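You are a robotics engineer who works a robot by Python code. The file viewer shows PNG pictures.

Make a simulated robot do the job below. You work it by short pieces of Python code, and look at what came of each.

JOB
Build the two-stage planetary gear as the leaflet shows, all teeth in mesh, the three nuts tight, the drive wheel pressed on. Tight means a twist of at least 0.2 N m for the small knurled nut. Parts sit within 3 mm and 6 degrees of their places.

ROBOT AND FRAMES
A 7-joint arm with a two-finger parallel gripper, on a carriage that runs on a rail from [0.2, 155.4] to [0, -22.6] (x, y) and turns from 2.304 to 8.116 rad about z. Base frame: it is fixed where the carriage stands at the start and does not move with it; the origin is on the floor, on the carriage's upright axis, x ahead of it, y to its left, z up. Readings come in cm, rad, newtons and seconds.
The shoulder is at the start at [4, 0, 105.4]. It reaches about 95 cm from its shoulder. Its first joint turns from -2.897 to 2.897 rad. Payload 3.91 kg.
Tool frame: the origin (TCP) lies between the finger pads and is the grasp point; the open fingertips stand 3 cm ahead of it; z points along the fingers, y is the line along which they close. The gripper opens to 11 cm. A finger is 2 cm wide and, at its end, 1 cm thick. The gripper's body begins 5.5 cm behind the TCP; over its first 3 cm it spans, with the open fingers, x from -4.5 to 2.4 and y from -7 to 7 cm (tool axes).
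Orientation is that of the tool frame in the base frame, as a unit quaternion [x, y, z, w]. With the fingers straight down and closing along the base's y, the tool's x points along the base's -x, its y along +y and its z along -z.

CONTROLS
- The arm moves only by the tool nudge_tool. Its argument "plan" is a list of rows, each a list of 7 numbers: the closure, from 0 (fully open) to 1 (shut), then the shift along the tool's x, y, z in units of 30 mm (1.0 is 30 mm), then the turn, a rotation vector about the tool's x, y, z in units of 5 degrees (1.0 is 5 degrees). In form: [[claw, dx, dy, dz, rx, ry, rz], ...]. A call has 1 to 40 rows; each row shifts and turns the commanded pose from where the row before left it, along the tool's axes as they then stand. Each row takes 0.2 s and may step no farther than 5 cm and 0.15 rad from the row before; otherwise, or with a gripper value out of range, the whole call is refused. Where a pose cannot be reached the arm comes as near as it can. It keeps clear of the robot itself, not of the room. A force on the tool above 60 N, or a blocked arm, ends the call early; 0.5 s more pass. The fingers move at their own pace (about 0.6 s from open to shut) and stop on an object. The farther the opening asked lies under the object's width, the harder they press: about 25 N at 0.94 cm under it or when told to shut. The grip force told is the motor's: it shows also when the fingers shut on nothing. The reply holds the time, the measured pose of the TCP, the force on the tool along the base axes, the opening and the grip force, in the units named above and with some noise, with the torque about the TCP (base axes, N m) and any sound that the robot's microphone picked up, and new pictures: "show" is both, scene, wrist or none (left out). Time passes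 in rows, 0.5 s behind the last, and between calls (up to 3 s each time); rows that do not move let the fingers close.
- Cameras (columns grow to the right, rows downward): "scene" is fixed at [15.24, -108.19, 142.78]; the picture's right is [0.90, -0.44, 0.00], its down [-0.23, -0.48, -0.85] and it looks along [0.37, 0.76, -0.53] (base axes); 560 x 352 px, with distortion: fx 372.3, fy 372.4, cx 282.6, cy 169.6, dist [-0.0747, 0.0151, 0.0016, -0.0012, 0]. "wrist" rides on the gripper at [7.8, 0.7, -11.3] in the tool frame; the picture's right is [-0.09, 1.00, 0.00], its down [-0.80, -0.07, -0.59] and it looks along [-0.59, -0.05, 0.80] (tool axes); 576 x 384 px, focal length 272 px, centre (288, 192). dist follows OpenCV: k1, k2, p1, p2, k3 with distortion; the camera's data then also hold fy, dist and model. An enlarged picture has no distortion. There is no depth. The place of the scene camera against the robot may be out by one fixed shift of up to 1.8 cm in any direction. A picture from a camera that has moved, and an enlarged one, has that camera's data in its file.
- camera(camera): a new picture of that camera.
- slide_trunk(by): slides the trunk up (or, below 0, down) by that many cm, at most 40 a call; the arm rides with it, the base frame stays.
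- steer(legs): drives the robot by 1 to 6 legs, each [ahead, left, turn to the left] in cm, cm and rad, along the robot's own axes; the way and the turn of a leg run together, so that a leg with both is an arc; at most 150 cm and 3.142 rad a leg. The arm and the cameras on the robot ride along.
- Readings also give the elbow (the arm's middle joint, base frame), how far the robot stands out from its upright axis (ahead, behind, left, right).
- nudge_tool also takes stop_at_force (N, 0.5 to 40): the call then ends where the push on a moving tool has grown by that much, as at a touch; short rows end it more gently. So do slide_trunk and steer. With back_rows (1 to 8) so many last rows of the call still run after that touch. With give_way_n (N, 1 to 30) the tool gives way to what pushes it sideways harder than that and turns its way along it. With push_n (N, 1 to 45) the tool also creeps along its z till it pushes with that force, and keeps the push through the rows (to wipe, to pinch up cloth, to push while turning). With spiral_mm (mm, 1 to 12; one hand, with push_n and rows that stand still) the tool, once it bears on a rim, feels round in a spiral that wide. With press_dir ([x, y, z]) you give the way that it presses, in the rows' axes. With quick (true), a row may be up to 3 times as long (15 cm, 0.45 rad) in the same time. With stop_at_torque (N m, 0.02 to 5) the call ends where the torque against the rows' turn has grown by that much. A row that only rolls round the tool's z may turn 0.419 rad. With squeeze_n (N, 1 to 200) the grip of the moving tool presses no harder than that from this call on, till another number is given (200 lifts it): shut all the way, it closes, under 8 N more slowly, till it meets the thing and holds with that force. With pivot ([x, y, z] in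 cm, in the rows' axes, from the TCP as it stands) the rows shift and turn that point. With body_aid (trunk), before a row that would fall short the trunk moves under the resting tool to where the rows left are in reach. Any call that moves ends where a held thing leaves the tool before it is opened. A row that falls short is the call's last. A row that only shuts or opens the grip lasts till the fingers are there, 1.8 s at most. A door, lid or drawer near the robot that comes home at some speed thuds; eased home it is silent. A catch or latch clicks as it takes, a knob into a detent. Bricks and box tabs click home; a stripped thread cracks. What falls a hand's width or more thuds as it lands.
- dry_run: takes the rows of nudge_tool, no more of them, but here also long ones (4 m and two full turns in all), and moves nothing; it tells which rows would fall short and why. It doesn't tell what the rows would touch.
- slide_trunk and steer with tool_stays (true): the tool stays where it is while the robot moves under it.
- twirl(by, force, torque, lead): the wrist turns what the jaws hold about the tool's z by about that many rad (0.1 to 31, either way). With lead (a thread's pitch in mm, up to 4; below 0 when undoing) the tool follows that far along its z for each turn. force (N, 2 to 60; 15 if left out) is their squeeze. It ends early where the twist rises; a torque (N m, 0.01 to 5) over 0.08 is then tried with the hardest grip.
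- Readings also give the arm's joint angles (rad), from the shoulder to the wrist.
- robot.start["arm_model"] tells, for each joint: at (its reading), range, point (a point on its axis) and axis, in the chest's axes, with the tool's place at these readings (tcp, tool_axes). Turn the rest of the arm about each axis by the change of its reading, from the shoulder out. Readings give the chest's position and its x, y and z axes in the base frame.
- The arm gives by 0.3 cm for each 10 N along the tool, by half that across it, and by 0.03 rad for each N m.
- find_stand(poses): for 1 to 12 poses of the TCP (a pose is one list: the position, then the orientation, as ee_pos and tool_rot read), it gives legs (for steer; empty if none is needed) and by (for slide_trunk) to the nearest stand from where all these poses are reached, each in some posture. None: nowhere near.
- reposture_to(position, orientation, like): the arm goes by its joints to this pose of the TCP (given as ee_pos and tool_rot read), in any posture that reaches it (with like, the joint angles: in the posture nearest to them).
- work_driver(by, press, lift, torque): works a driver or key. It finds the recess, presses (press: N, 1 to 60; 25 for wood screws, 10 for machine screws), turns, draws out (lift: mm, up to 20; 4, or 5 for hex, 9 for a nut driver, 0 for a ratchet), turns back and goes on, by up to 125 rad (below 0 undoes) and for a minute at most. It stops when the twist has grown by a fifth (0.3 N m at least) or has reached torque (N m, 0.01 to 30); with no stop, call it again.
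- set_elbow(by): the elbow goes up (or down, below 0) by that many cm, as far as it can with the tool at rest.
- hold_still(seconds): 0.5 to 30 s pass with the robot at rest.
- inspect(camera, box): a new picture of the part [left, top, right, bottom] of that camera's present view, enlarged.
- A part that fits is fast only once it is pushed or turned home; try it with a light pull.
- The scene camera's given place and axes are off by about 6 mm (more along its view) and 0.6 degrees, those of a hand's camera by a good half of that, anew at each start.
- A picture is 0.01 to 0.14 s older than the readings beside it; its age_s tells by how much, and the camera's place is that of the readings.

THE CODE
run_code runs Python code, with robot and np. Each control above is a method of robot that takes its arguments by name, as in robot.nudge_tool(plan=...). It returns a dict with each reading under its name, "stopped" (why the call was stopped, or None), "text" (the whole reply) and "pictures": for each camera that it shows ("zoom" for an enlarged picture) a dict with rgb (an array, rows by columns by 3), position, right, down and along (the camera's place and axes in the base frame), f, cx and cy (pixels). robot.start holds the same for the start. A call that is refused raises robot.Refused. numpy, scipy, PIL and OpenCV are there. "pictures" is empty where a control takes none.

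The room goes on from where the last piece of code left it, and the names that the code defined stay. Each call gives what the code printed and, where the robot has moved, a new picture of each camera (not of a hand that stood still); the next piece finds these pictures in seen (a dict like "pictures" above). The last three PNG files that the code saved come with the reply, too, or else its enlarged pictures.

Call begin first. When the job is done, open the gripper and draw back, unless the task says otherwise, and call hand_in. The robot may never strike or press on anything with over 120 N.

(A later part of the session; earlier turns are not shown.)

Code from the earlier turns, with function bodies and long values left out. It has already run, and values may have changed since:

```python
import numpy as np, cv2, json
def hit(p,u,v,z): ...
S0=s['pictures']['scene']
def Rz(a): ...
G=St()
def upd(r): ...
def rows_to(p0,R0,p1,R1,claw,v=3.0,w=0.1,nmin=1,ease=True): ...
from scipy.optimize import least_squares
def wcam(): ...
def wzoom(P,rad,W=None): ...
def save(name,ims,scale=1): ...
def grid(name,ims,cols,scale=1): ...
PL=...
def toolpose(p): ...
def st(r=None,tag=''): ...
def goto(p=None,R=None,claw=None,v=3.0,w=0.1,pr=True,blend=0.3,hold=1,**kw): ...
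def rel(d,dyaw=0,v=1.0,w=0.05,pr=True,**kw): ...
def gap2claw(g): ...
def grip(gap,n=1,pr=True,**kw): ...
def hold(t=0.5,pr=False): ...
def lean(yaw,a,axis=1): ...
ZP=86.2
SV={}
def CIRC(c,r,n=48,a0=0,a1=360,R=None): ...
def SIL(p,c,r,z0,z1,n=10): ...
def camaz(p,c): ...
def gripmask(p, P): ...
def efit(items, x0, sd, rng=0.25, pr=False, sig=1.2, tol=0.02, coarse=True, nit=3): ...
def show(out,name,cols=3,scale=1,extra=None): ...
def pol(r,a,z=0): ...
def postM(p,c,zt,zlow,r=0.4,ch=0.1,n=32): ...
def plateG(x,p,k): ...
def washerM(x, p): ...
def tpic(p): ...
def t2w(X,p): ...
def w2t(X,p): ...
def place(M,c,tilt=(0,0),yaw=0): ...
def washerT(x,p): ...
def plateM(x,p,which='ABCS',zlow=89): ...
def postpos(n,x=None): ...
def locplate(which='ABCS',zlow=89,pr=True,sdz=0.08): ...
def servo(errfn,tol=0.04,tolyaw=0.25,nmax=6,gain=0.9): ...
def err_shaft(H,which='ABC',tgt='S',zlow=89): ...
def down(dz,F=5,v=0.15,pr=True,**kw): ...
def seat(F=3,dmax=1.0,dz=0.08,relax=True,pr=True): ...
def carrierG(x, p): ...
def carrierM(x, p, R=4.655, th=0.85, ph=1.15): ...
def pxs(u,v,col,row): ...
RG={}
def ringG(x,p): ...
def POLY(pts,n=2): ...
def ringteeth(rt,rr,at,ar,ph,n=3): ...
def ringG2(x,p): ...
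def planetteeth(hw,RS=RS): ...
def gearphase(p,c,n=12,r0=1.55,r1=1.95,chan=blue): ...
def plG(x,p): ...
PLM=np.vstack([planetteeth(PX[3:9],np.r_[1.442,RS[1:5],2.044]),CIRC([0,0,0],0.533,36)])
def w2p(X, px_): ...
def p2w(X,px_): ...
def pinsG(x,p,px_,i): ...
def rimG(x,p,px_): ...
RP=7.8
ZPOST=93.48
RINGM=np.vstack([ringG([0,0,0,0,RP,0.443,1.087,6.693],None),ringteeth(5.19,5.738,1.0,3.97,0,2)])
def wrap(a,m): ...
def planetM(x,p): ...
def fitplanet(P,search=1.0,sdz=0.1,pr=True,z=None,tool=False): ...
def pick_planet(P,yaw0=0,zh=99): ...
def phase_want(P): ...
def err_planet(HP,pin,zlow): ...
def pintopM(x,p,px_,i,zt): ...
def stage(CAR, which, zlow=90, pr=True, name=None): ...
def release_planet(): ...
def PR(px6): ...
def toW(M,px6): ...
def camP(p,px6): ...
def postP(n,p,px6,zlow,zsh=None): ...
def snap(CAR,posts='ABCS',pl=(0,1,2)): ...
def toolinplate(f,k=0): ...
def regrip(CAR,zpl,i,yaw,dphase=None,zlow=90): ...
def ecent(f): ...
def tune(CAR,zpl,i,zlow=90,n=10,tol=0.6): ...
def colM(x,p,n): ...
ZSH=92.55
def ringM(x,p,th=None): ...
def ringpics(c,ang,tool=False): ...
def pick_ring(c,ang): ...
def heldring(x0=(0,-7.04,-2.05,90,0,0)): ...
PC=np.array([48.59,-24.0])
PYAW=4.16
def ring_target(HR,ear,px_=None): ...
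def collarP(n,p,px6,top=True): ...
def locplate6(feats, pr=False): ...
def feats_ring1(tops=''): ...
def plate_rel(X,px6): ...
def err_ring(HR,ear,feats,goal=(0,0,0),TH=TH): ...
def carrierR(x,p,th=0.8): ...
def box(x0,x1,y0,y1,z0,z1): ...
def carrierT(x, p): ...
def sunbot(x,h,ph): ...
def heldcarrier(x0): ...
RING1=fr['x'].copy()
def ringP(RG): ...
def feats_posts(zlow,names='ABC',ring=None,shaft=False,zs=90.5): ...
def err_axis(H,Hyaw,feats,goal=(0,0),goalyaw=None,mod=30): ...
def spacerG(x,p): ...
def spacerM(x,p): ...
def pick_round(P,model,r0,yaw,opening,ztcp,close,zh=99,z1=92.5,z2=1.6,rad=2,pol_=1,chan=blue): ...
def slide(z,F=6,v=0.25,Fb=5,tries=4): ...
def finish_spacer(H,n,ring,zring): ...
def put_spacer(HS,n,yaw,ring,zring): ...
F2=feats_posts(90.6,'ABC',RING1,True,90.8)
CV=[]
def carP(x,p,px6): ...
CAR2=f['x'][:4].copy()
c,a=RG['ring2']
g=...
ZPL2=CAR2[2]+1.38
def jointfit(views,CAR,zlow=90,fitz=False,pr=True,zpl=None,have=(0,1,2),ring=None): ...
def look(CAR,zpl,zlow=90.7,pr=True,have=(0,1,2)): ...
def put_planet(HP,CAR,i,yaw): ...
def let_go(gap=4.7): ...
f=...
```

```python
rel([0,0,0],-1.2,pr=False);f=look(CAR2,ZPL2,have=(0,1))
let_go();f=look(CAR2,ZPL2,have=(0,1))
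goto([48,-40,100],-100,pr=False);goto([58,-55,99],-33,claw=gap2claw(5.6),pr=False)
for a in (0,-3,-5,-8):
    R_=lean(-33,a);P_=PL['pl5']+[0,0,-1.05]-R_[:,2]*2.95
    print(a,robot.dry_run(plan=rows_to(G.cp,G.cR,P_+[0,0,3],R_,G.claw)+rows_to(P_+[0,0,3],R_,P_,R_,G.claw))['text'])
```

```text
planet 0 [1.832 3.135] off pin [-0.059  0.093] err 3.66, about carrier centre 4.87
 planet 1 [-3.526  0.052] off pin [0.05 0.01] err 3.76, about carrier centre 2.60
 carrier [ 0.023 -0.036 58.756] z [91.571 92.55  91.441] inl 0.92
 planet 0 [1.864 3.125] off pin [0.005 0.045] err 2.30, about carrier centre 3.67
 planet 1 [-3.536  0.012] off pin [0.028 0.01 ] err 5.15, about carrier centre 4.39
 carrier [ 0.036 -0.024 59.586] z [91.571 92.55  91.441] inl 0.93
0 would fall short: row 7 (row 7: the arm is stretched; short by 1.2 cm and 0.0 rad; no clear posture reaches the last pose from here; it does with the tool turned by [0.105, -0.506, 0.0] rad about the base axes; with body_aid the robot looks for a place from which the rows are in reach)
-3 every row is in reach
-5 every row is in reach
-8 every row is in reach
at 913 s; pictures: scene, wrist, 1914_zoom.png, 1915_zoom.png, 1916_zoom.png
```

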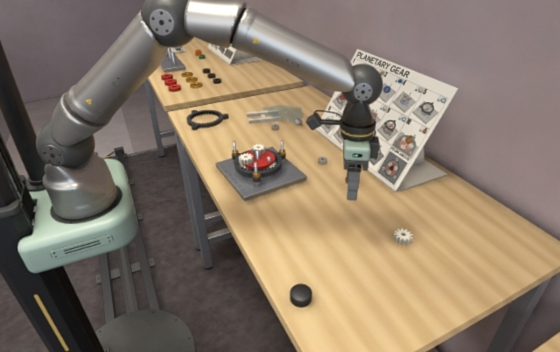

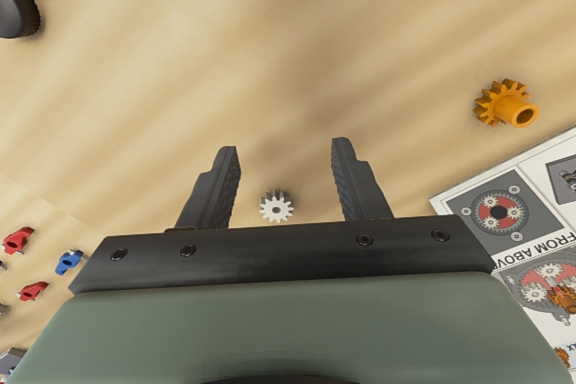

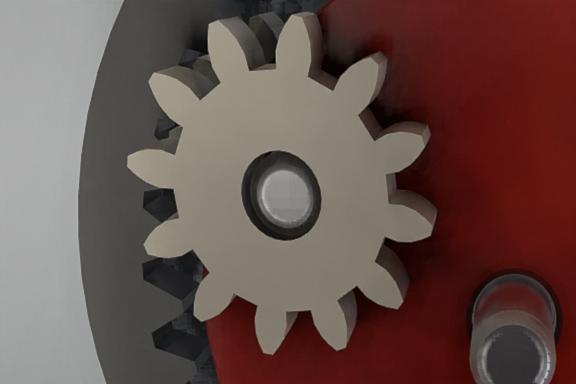

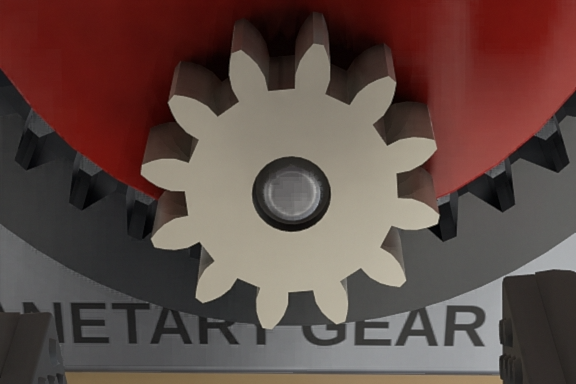

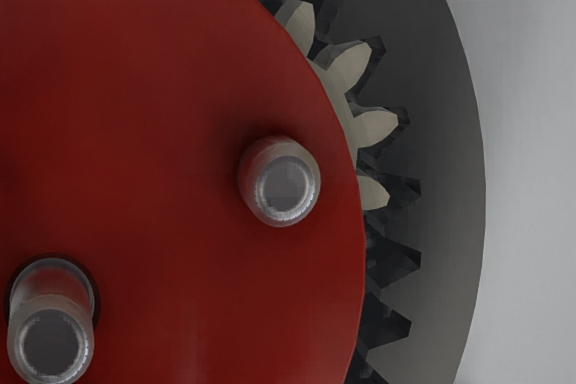

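```python
P=PL['pl5'].copy()
goto([63,-61,95],lean(-33,-8),pr=False);hold();wcam();f=fitplanet(P);x=f['x']
yaw=-33+wrap(x[3]-15+33,30);R_=lean(yaw,-8);print(yaw)
def tipgoal(x): return np.array([x[0],x[1],85.75])-R_[:,2]*2.45
goto(tipgoal(x)+[0,0,2],R_,v=1.5);hold();wcam();f=fitplanet(np.r_[x[:2],ZP],0.5);e=tipgoal(f['x'])-toolpose(G.W)[0];print(e)
if f['inl']>0.7 and np.linalg.norm(e[:2])<0.5:
    r=rel(e,v=0.3,stop_at_force=4)
    if not r['stopped']:
        z0=G.cp[2];grip(2.8);hold(0.5);rel([-0.5,0.3,3.5],v=1);goto([55,-50,None],v=2)
        goto([None,None,z0+0.5],v=1,pr=False);seat(1.0,0.9,0.1);grip(5.6);hold(0.3)
        P=G.p+G.R[:,2]*2.45;P[2]=ZP;rel([0,0,5],v=1.5,pr=False);print(P)
```

```text
fit [ 67.017 -63.638  86.222  -1.194] sd [0.02  0.015 0.033 0.082] inl 0.99 [(178, 180)]
-46.19381155640703
 t 916.6 p [66.81, -63.36, 90.25] yaw -45.87 z [ 0.093 -0.102 -0.99 ] F [0.6, -1.0, -0.3] M [0.01, -0.01, 0.02] gap 5.55 0.0  
fit [ 67.008 -63.686  86.188  -1.085] sd [0.012 0.015 0.027 0.084] inl 0.99 [(178, 180)]
[-0.049 -0.085 -2.052]
 t 919.3 p [66.62, -63.43, 88.13] yaw -45.87 z [ 0.093 -0.102 -0.99 ] F [-0.3, 0.0, 0.4] M [0.01, -0.04, -0.03] gap 5.55 0.0  
 t 919.8 p [66.62, -63.43, 88.14] yaw -45.87 z [ 0.093 -0.102 -0.99 ] F [-0.22, 0.01, 0.03] M [0.03, -0.04, -0.01] gap 3.88 25.3  
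 t 921.9 p [66.27, -63.28, 91.59] yaw -45.87 z [ 0.093 -0.102 -0.99 ] F [-0.6, 0.4, 0.5] M [-0.02, 0.02, -0.01] gap 3.88 25.2  
 t 924.4 p [55.2, -50.14, 91.63] yaw -45.87 z [ 0.093 -0.102 -0.99 ] F [-0.4, -0.2, 0.5] M [0.0, 0.0, 0.01] gap 3.88 25.4  
seat [(88.6, [0.12, 0.41, -0.27]), (88.41, [-0.27, -0.21, -0.14]), (88.42, [-0.12, -0.22, -0.04]), (88.32, [0.11, 0.27, -0.41]), (88.22, [0.14, 0.02, -0.07]), (88.22, [-0.05, 0.03, 2.52])]
 t 933.0 p [54.88, -50.15, 88.18] yaw -45.87 z [ 0.094 -0.1   -0.991] F [-0.31, -0.64, 2.16] M [0.01, 0.0, 0.02] gap 5.56 0.1  
Traceback (most recent call last):
  File "code78", line 11, in <module>
    goto([None,None,z0+0.5],v=1,pr=False);seat(1.0,0.9,0.1);grip(5.6);hold(0.3)
                                                                      ~~~~^^^^^
  File "code19", line 41, in hold
    r=upd(robot.hold_still(seconds=t))
          ~~~~~~~~~~~~~~~~^^^^^^^^^^^
Refused: 0.3 is not a number from 0.5 to 30
at 933 s; pictures: scene, wrist, 1927_zoom.png, 1931_zoom.png
```

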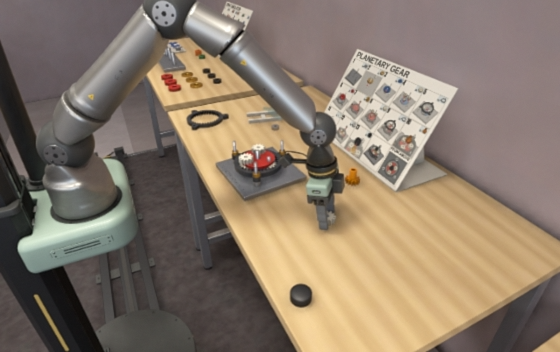

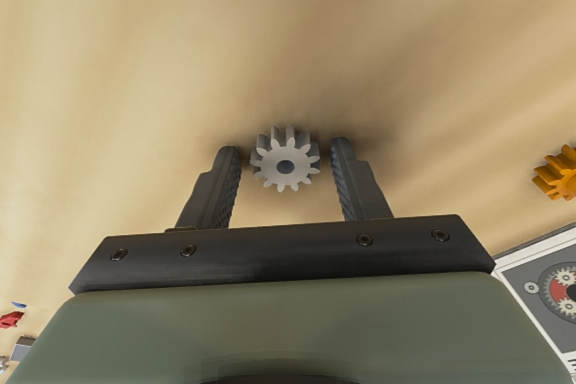

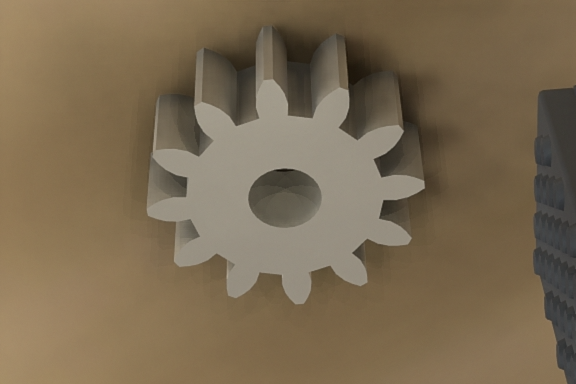

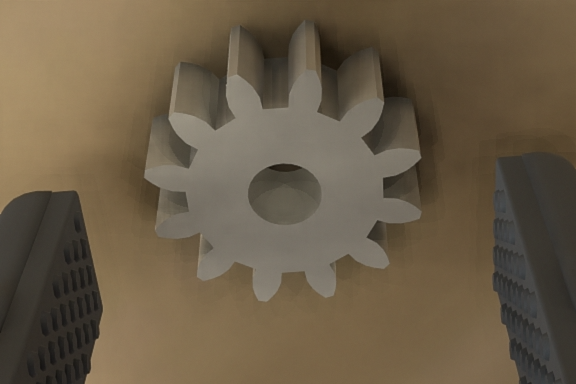

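```python
P=G.p+G.R[:,2]*2.45;P[2]=ZP;rel([0,0,5],v=1.5,pr=False);print(P)
f=pick_planet(P,-45,zh=95)
if f:
    ok=put_planet(f['x'],CAR2,2,-56);print(ok)
    if ok: f=look(CAR2,ZPL2);print(ecent(f));show(f,'a.png',3,0.9)
```

```text
[ 55.11  -50.396  86.2  ]
fit [ 55.282 -50.279  86.231  -1.066] sd [0.009 0.011 0.033 0.073] inl 0.99 [(178, 180)]
fit [ 55.126 -50.293  86.176  -1.207] sd [0.01  0.012 0.028 0.08 ] inl 0.98 [(177, 180)]
off [0.024 0.067] 0.18155973273366754
 t 942.4 p [55.26, -50.27, 88.11] yaw -45.64 z [ 0.003  0.007 -1.   ] F [-0.09, -0.05, -0.26] M [-0.01, 0.0, 0.05] gap 3.87 25.1  
fit [ 0.001  0.002 -1.955 14.897 -0.165 -0.057] sd [0.02  0.003 0.034 0.118 0.282 0.312] inl 0.97 [(174, 180)]
fit [  0.011  -0.001  -1.969 -15.107  -0.162  -0.151] sd [0.019 0.003 0.032 0.114 0.278 0.303] inl 0.97 [(175, 180)]
  at [ 1.847 -3.113 91.815] ang -74.81 inl 0.85  err [-0.03  -0.044] yaw 0.01
  at [ 1.797 -3.2   91.813] ang -74.81 inl 0.88  err [0.013 0.047] yaw 0.01
  at [ 1.85  -3.111 91.806] ang -74.80 inl 0.86  err [-0.033 -0.046] yaw -0.00
  at [ 1.799 -3.2   91.806] ang -74.80 inl 0.87  err [0.011 0.046] yaw 0.01
  at [ 1.801 -3.198 91.803] ang -74.80 inl 0.86  err [0.01  0.045] yaw 0.00
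  at [ 1.853 -3.113 91.796] ang -74.80 inl 0.86  err [-0.036 -0.045] yaw 0.00
  at [ 1.852 -3.111 91.798] ang -74.80 inl 0.87  err [-0.035 -0.046] yaw 0.00
down: z 93.79 (aim 93.76) xy [ 50.56 -26.96] F [-0.11, -0.13, -0.36] M [-0.01, -0.01, -0.01] gap 3.87 
seat [(93.8, [-0.05, -0.01, -0.16]), (93.53, [-0.34, -0.03, -0.22]), (93.48, [0.13, 0.05, -0.12]), (93.61, [0.05, -0.03, 1.87])]
True
 planet 0 [1.853 3.14 ] off pin [0.017 0.034] err 3.20, about carrier centre 4.77
 planet 1 [-3.53  -0.012] off pin [0.023 0.019] err 6.33, about carrier centre 5.76
 planet 2 [ 1.876 -3.115] off pin [0.018 0.014] err 2.42, about carrier centre 1.42
 carrier [ 0.047 -0.018 60.203] z [91.571 92.55  91.441] inl 0.93
(array([4.958, 6.462, 0.527]), array([0.067, 0.004]))
at 965 s; pictures: scene, wrist, a.png
```

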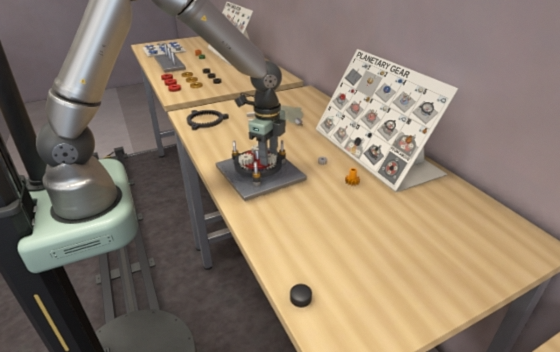

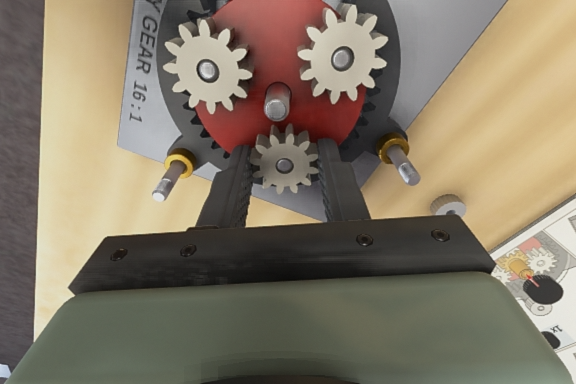

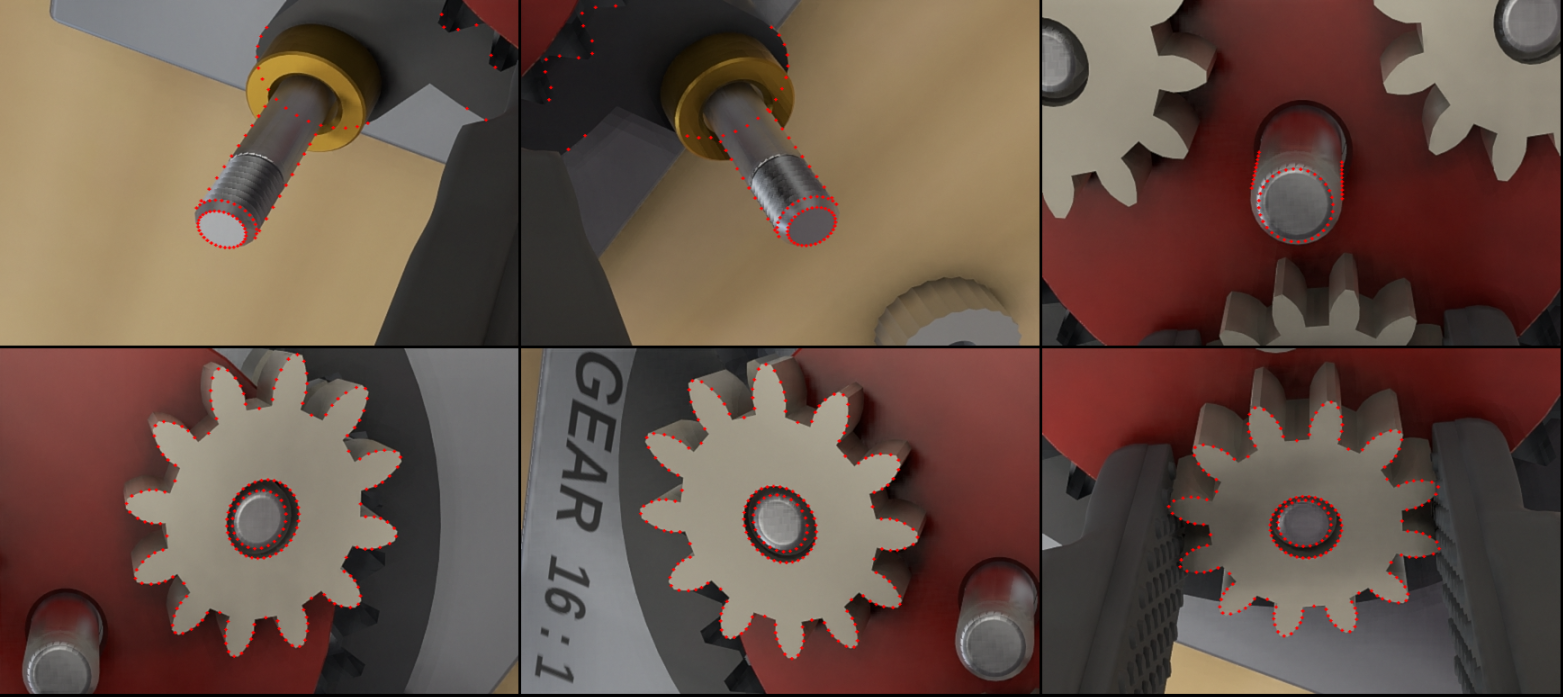

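```python
print(tune(CAR2,ZPL2,2,zlow=90.7,n=12,tol=0.6));f=look(CAR2,ZPL2)
```

```text
e [4.958 6.462 0.527] centre [0.067 0.004] inl 0.93 F [0.1, -0.24, 1.79]
  e [ 1.05   2.945 -0.196] centre [ 0.005 -0.022] inl 0.94 F [0.12, -0.04, 3.38]
  e [1.328 2.611 1.477] centre [ 0.004 -0.027] inl 0.94 F [0.48, -0.19, 3.09]
  e [-0.572  0.592  0.115] centre [ 0.001 -0.04 ] inl 0.94 F [1.03, 0.99, 3.19]
True
 planet 0 [1.904 3.055] off pin [0.018 0.048] err -1.47, about carrier centre -1.30
 planet 1 [-3.577  0.078] off pin [ 0.043 -0.001] err 1.63, about carrier centre 0.12
 planet 2 [ 1.677 -3.252] off pin [ 0.009 -0.027] err -0.58, about carrier centre 0.71
 carrier [-0.022 -0.046 58.   ] z [91.571 92.55  91.441] inl 0.94
at 969 s; pictures: scene, wrist, 2058_zoom.png, 2059_zoom.png, 2060_zoom.png
```

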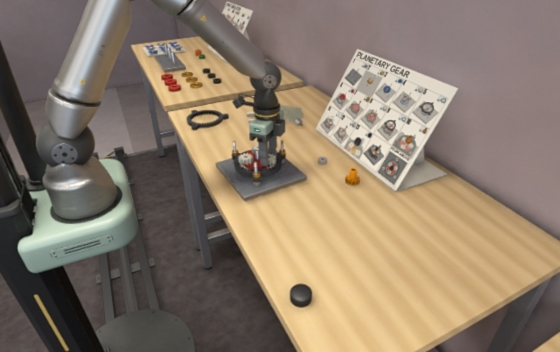

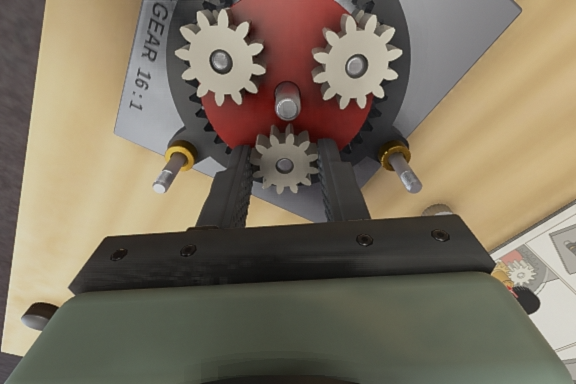

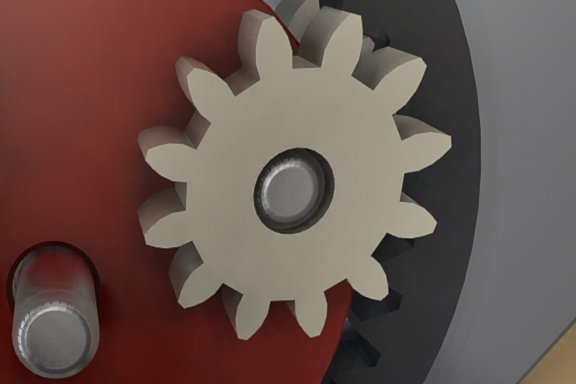

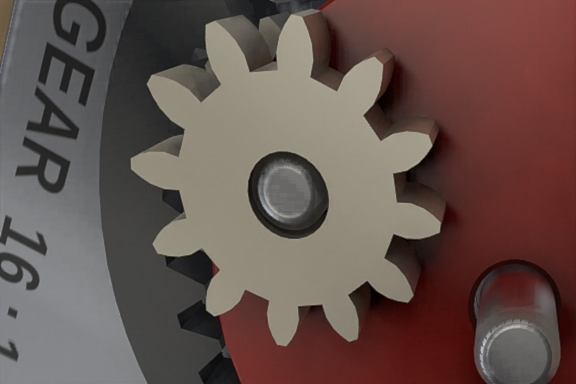

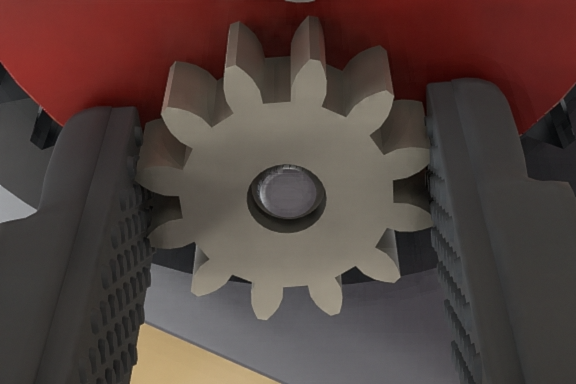

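```python
let_go(4.8)
views=[]
for yaw in (-56,4,64):
    goto(np.r_[PC-pol(0.5,yaw)[:2],99],yaw,claw=0,pr=False);views.append(snap(CAR2))
f=jointfit(views,CAR2,90.7,fitz=True,zpl=ZPL2,ring=RING1);print(ecent(f));ST2=f['x'][:15].copy()
def best_ring(ST):
    def e(v):
        return np.array([wrap(ST[5+3*i]-v[2]-phase_want((Rz(-v[2])@np.r_[ST[3+3*i:5+3*i]-v[:2],0])),30) for i in range(3)])
    def cl(v): return np.array([np.linalg.norm(pol(RP,120*i+v[2])[:2]+v[:2]-pol(RP,120*i)[:2]) for i in range(3)])
    v=least_squares(lambda v:np.r_[e(v),cl(v)*15],[0.001,0.001,0.001]).x;print('best ring',v,'errs',e(v),'post offsets',cl(v),'errs at 0',e(np.zeros(3)));return v
RB=best_ring(ST2)
```

```text
planet 0 [1.899 3.06 ] off pin [-0.005  0.051] err -1.26, about carrier centre -1.03
 planet 1 [-3.577  0.091] off pin [ 0.035 -0.01 ] err 1.21, about carrier centre 0.00
 planet 2 [ 1.673 -3.245] off pin [ 0.008 -0.023] err -0.66, about carrier centre 0.28
 carrier [-0.014 -0.037 57.802] z [91.575 92.494 91.459] inl 0.94
(array([-0.779,  0.209, -0.168]), array([-0.001, -0.031]))
best ring [ 0.006 -0.032 -0.056] errs [-0.394  0.371 -0.212] post offsets [0.04  0.031 0.028] errs at 0 [-1.262  1.213 -0.664]
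at 982 s; pictures: scene, wrist, 2092_zoom.png, 2093_zoom.png, 2094_zoom.png
```

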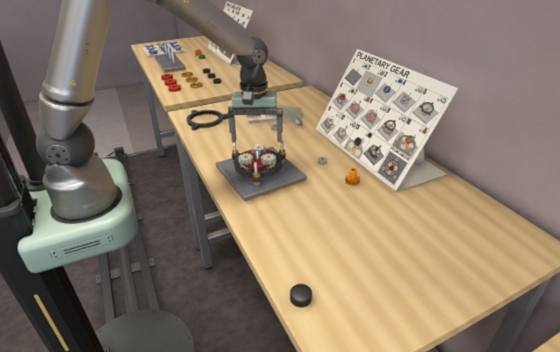

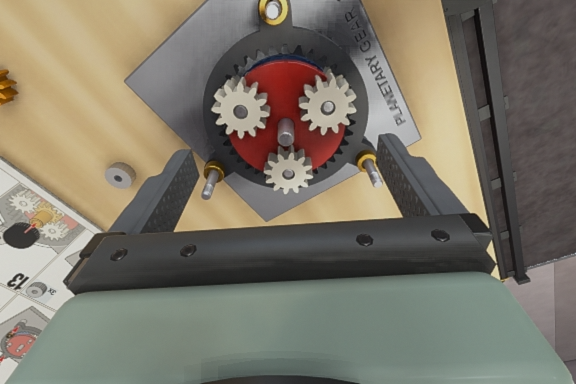

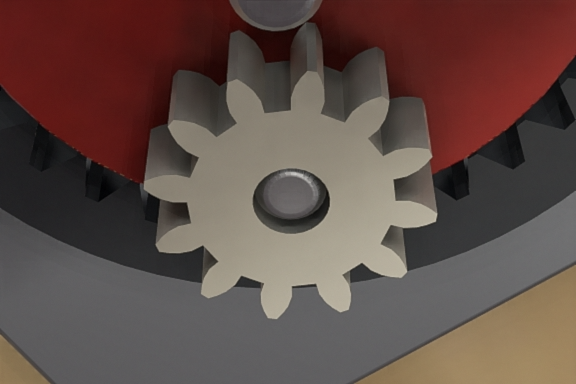

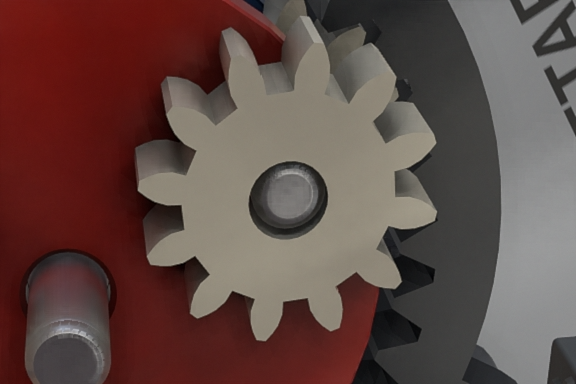

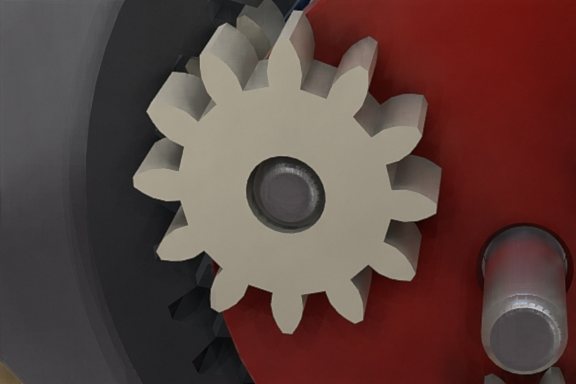

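```python
print('table end',hit(S0,168,110,85),hit(S0,305,85,85))
ZSH=92.5
f,h=pick_ring(np.array([45.13,19.29,86.22]),106.16)
show(h or f,'a.png',2,1.1)
```

```text
table end [34.717 35.371 85.   ] [97.976 36.958 85.   ]
fit [ 45.182  19.351  86.205 106.225] sd [0.002 0.002 0.004 0.014] inl 0.87 [(102, 102), (112, 112), (90, 122), (352, 415)]
fit [ 45.167  19.398  86.161 106.269   1.365] sd [0.002 0.002 0.003 0.015 0.006] inl 0.86 [(109, 111), (122, 122), (77, 115), (358, 423)]
off [ 0.057 -0.045] 0.3836828925576583
 t 993.2 p [43.24, 26.19, 88.39] yaw 16.55 z [ 0.    -0.002 -1.   ] F [0.39, 0.32, 0.02] M [0.02, -0.02, -0.01] gap 3.74 24.9  
 t 995.7 p [43.36, 26.15, 91.15] yaw 16.44 z [-0.001  0.004 -1.   ] F [0.1, -0.34, -1.99] M [0.14, 0.07, -0.02] gap 3.78 25.6  
fit [-0.082 -6.999 -2.123 89.962  0.121  0.04 ] sd [0.002 0.003 0.004 0.024 0.038 0.038] inl 0.93 [(103, 113), (136, 138), (36, 36), (282, 312)]
at 996 s; pictures: scene, wrist, a.png
```

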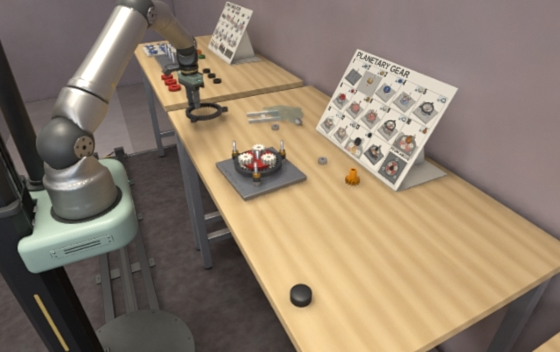

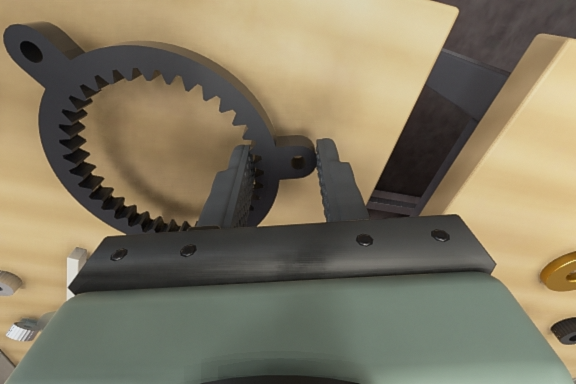

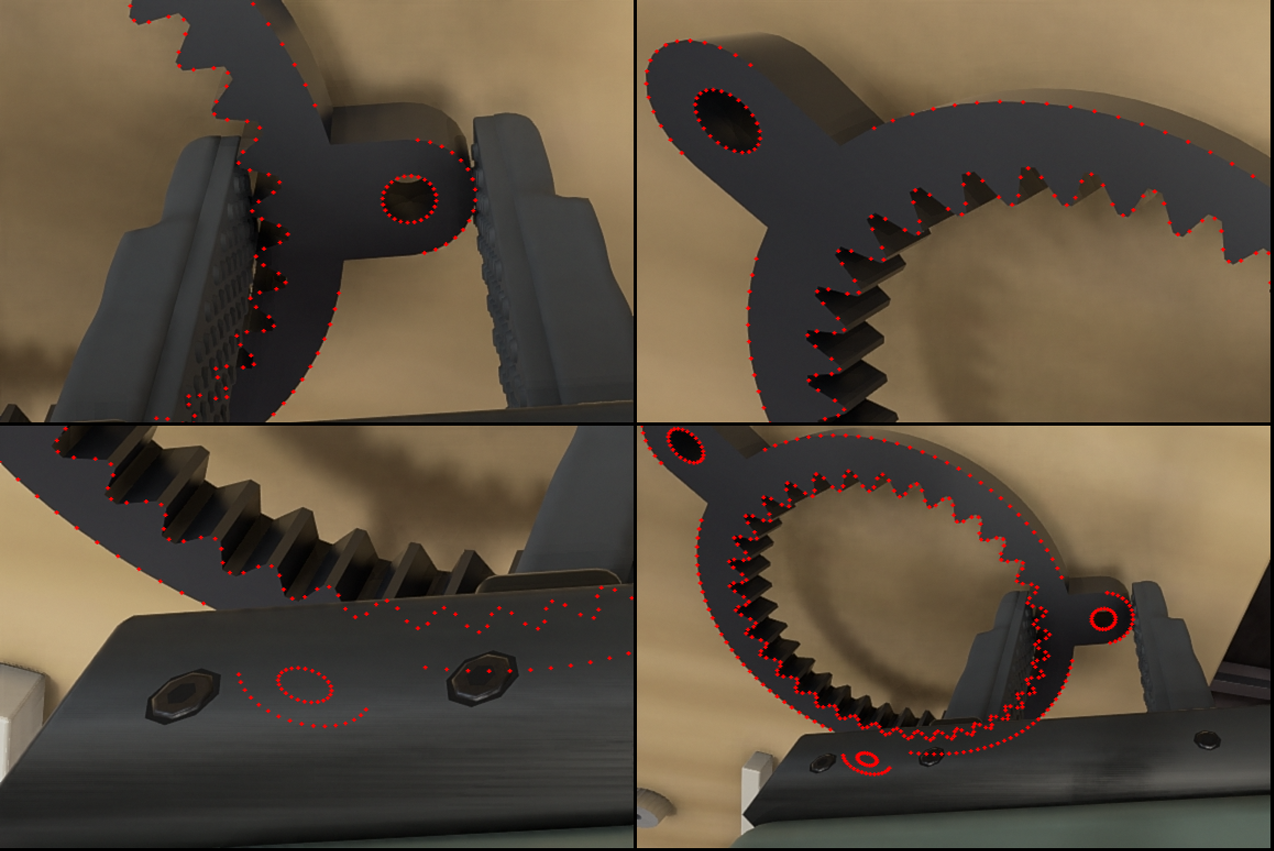

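```python
HR=h['x'];TH=1.37
SPP={'A':(0.048,-0.044),'B':(0.05,0.048),'C':(0.057,-0.025)}
def feats_stage2(tops=''):
    F=[]
    for n in 'ABC':
        c=pol(RP,120*'CBA'.index(n))
        def fn(p,x,n=n,c=c):
            q=camP(p,x);M=ringP(RING1);dd=np.linalg.norm(M[:,:2]-c[:2],axis=1);cs=c+[*SPP[n],90.263];a=camaz(q,cs)
            o=[M[(dd<2.2)&(dd>0.95)],SIL(q,c,0.4,90.5,92.2,8),CIRC(cs-[0,0,0.05],0.898,20,a-100,a+100),CIRC(cs-[0,0,0.935],0.898,14,a-70,a+70),collarP(n,p,x,False)]
            if n in tops: o.append(postP(n,p,x,92))
            return np.vstack(o)
        F.append((c+[0,0,90.5],3.2,fn))
    for i in range(3):
        F.append((np.r_[ST2[3+3*i:5+3*i],91.575],2.8,lambda p,x,i=i:place(PLM,[ST2[3+3*i],ST2[4+3*i],91.575],(0,0),ST2[5+3*i])))
    return F
T,yaw=ring_target(HR,120)
goto([None,None,101],v=2,pr=False);goto([T[0],T[1],101],yaw,v=2,pr=False);goto([None,None,93.48+0.4+3.5],v=1);hold();wcam()
h=heldring(HR);HR=h['x']
ok=servo(lambda:err_ring(HR,120,feats_stage2(''),goal=(0,-0.01,0),TH=TH),tol=0.045,tolyaw=0.2,nmax=8,gain=0.75);print(ok)
show(G.pf,'a.png',3,0.9)
```

```text
t 1004.9 p [44.77, -18.16, 97.48] yaw 34.19 z [-0.002 -0.001 -1.   ] F [-0.1, 0.4, -1.3] M [0.09, 0.12, -0.01] gap 3.78 25.0  
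fit [-0.08  -6.999 -2.123 89.974  0.145  0.028] sd [0.002 0.003 0.004 0.026 0.04  0.039] inl 0.87 [(98, 113), (130, 137), (37, 37), (261, 315)]
  ring centre [ 0.083  0.017 93.923] ang -0.01 hole z [93.951 93.926 93.891] inl 0.70  err [-0.082 -0.034] yaw 0.01
  ring centre [ 0.088  0.017 93.924] ang -0.02 hole z [93.951 93.927 93.894] inl 0.70  err [-0.088 -0.034] yaw 0.02
  ring centre [-0.052 -0.006 93.95 ] ang -0.02 hole z [93.976 93.955 93.92 ] inl 0.69  err [ 0.05  -0.002] yaw 0.02
  ring centre [ 0.028 -0.006 93.915] ang -0.00 hole z [93.941 93.916 93.889] inl 0.70  err [-0.027 -0.006] yaw 0.00
True
at 1009 s; pictures: scene, wrist, a.png
```

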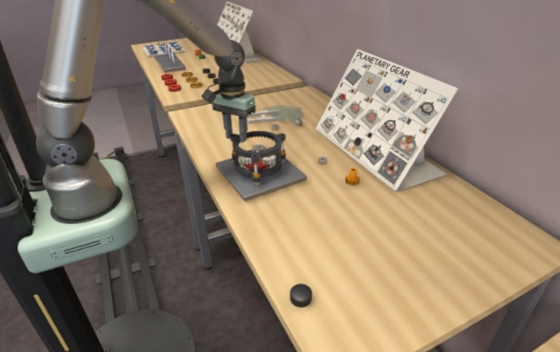

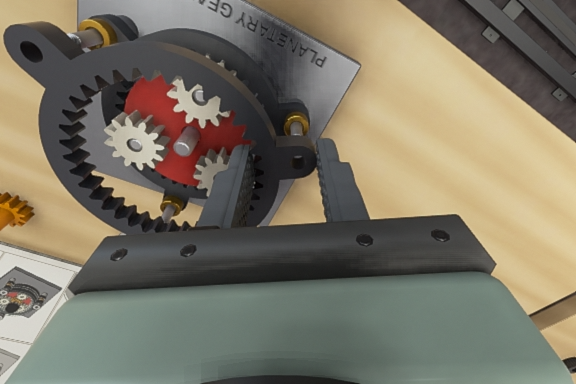

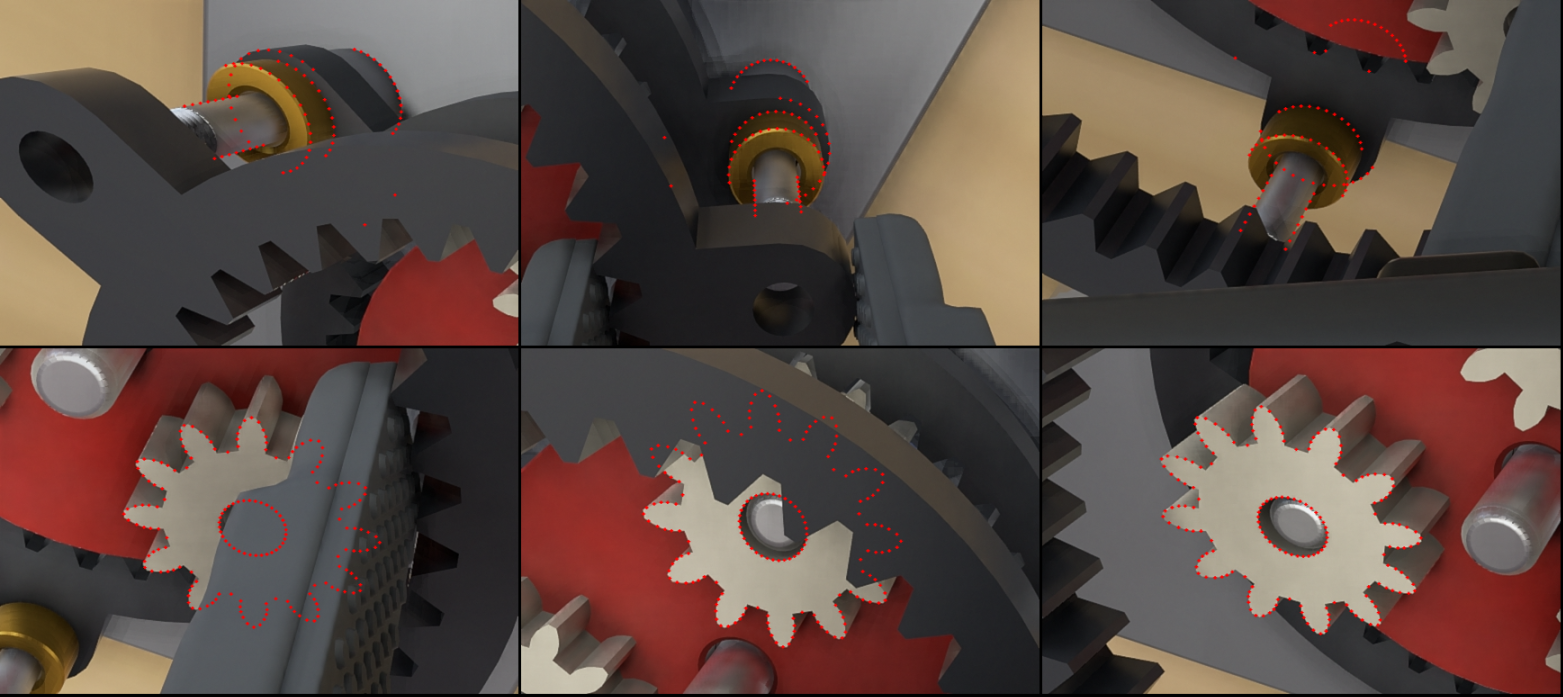

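```python
ok=slide(ZPOST-0.8+3.5,4,0.1,Fb=2.5) and slide(91.575+0.2+3.5,6,0.2,Fb=2.5);print(ok)
if ok:
    hold();wcam();h=heldring(HR);HR=h['x']
    ok=servo(lambda:err_ring(HR,120,feats_stage2('AB'),goal=(0.006,-0.025,-0.05),TH=TH),tol=0.035,tolyaw=0.2,nmax=6,gain=0.7);print(ok)
    hold(0.6,True);seat(1.2,1.9,0.09)
    hold();wcam();h=heldring(HR);err_ring(h['x'],120,feats_stage2('AB'),TH=TH);st()
wcam();save('a.png',wzoom([*PC,91.5],7.5),2)
```

```text
down: z 96.28 (aim 96.18) xy [ 44.65 -18.21] F [0.16, 0.24, -1.88] M [0.09, 0.1, 0.03] gap 3.78 
down: z 95.30 (aim 95.27) xy [ 44.63 -18.21] F [-0.09, 0.28, -2.47] M [0.15, 0.06, 0.03] gap 3.78 
True
fit [-0.078 -6.999 -2.126 89.981  0.153  0.017] sd [0.003 0.003 0.004 0.025 0.039 0.04 ] inl 0.81 [(85, 112), (118, 137), (37, 37), (244, 315)]
  ring centre [ 0.013 -0.063 91.765] ang 0.03 hole z [91.797 91.761 91.739] inl 0.70  err [-0.002  0.042] yaw -0.08
  ring centre [ 0.011 -0.051 91.803] ang 0.00 hole z [91.829 91.801 91.778] inl 0.69  err [-0.001  0.029] yaw -0.05
True
 t 1017.6 p [44.63, -18.19, 95.33] yaw 34.19 z [-0.002 -0.001 -1.   ] F [0.14, -0.19, -2.54] M [0.14, 0.07, 0.01] gap 3.78 24.9  
seat [(95.26, [-0.12, -0.17, -2.22]), (95.09, [0.24, -0.26, -2.12]), (94.99, [-0.29, 0.07, -2.41]), (94.85, [0.26, 0.07, -1.8]), (94.87, [-0.17, -0.04, -2.06]), (94.77, [0.01, -0.48, -2.11]), (94.75, [-0.32, -0.03, -2.44]), (94.6, [-0.14, -0.29, -1.76]), (94.52, [0.02, -0.19, -1.91]), (94.43, [0.12, -0.39, -2.03]), (94.38, [-0.19, -0.4, -2.08]), (94.28, [-0.03, -0.64, -2.32]), (94.11, [-0.17, -0.6, -1.92]), (94.02, [0.17, -0.57, -2.18]), (94.06, [0.02, -0.6, -2.32]), (93.94, [0.25, -0.39, -1.89]), (93.87, [0.0, -0.73, -2.09]), (93.74, [-0.02, -0.5, 0.73]), (93.74, [0.27, 1.29, 2.78])]
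fit [-0.075 -6.995 -2.117 90.044  0.117 -0.003] sd [0.003 0.003 0.004 0.026 0.04  0.043] inl 0.79 [(84, 112), (122, 137), (37, 37), (231, 315)]
  ring centre [-0.045  0.006 90.286] ang 0.12 hole z [90.302 90.274 90.281] inl 0.74 t 1039.0 p [44.59, -18.1, 93.81] yaw 34.19 z [ 0.002 -0.001 -1.   ] F [0.48, 0.94, 2.93] M [0.18, 0.07, 0.0] gap 3.78 25.6
at 1039 s; pictures: scene, wrist, a.png
```

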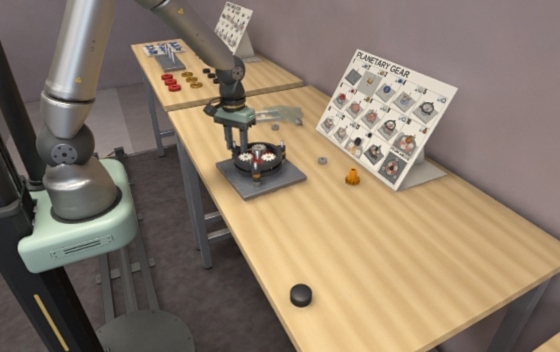

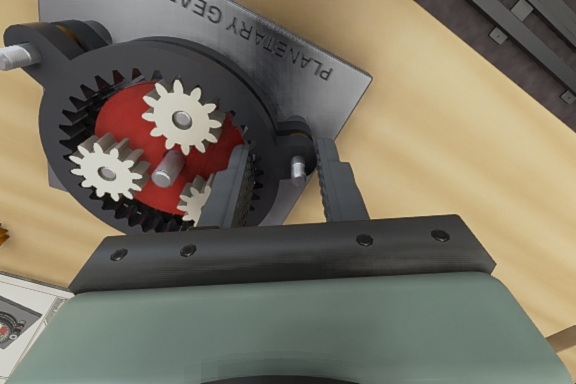

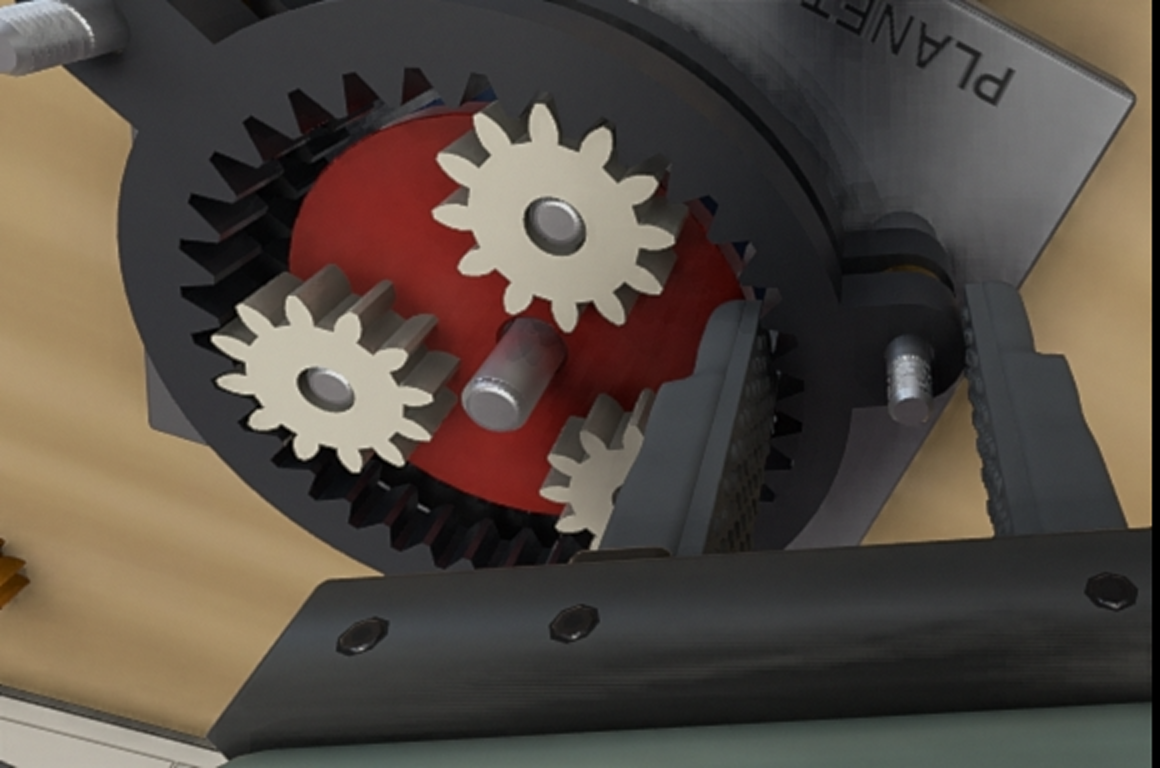

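```python
grip(4.5,pr=False);hold(0.5);rel([0,0,1.8],v=0.5,pr=False);goto([None,None,99.5],v=2,blend=0,pr=False)
views=[];ims=[]
for yaw in (64,4,-56):
    goto(np.r_[PC-pol(0.5,yaw)[:2],99],yaw,claw=0,pr=False);views.append(snap(CAR2));ims.append(wzoom([*PC,91.5],8))
f=jointfit(views,CAR2,91.9,fitz=True,zpl=ZPL2);ST2=f['x'][:15].copy()
fr=efit([(ims[k],lambda x,p,px6=f['x'][15+6*k:21+6*k]:toW(place(RINGM,x,x[4:6],x[3]),px6)) for k in range(3)],[0,0,91.65,0,0,0],[.04,.04,.1,.3,.3,.3],pr=True);RING2=fr['x'].copy()
PSI=np.array([wrap(2*np.degrees(np.arctan2(ST2[4+3*i],ST2[3+3*i]))-ST2[5+3*i]+15,30) for i in range(3)]);print('sun phase wanted',PSI)
goto([60,-36,100],-10,claw=gap2claw(4.5),pr=False);goto([69.3,-39.5,96],-10);hold();wcam();z=wzoom([70,-39.5,87],4)
grid('a.png',[ims[1],z],2,1.3)
```

```text
planet 0 [1.894 3.061] off pin [0.014 0.046] err -0.95, about carrier centre -0.99
 planet 1 [-3.579  0.101] off pin [0.045 0.018] err 0.50, about carrier centre -0.80
 planet 2 [ 1.682 -3.237] off pin [ 0.016 -0.02 ] err 0.14, about carrier centre 1.45
 carrier [-0.026 -0.039 58.044] z [91.579 92.491 91.433] inl 0.97
fit [-0.04   0.002 91.637  0.031  0.002  0.036] sd [0.001 0.002 0.002 0.015 0.036 0.03 ] inl 0.77 [(297, 386), (326, 426), (296, 386)]
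sun phase wanted [ -6.023  -6.958 -10.313]
 t 1056.5 p [69.32, -39.36, 96.01] yaw -9.87 z [-0.002  0.    -1.   ] F [-0.1, 0.7, -0.1] M [0.0, -0.02, 0.01] gap 4.47 0.1
at 1057 s; pictures: scene, wrist, a.png
```

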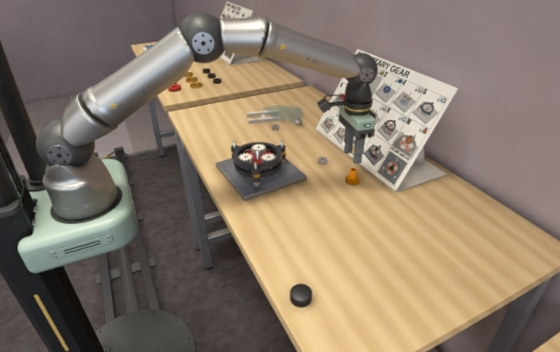

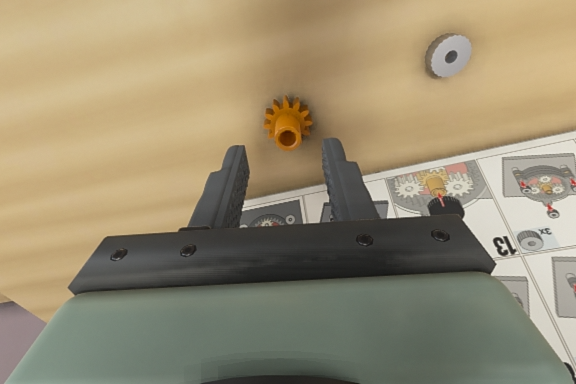

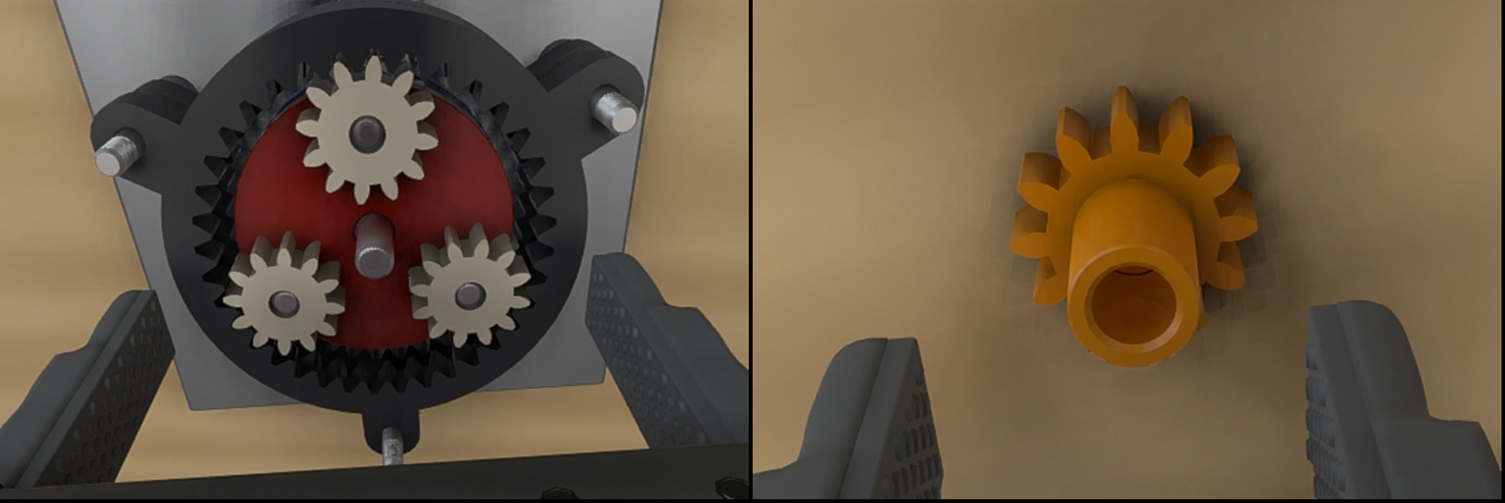

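```python
def sunG(x,p):
    # x,y,z(gear top),phase,hub height,hub r,hole r,gear thickness
    c=np.array(x[:3]);a=camaz(p,c);T=place(PLM[:-36],c,(0,0),x[3]);az=np.degrees(np.arctan2(PLM[:-36,1],PLM[:-36,0]))+round(x[3]/1e9)
    t=c+[0,0,x[4]]
    return np.vstack([T,CIRC(t,x[5]-0.08,24,a+80,a+280),CIRC(t-[0,0,0.08],x[5],20,a-85,a+85),CIRC(t,x[6]+0.08,32),CIRC(t-[0,0,0.08],x[6],16,a+100,a+260),SIL(p,c,x[5],c[2]+0.1,t[2]-0.1,12)])
c0=hit(z,(1134-753)/1.3,300/1.3,88.9);print(c0)
best=None
for ph in np.arange(-15,15,5):
    g=efit([(z,sunG)],[c0[0],c0[1],86.25,ph,2.6,1.0,0.635],[.12,.06,.05,2,.2,.03,.02],rng=0.3,nit=4)
    if best is None or g['inl']>best['inl']: best=g
print(best['x'],best['inl']);show(best,'a.png',1,1.7)
```

```text
[ 69.989 -39.424  88.9  ]
[ 70.113 -39.448  86.227  -9.513   2.767   1.009   0.624] 0.7192307692307692
at 1057 s; pictures: a.png
```

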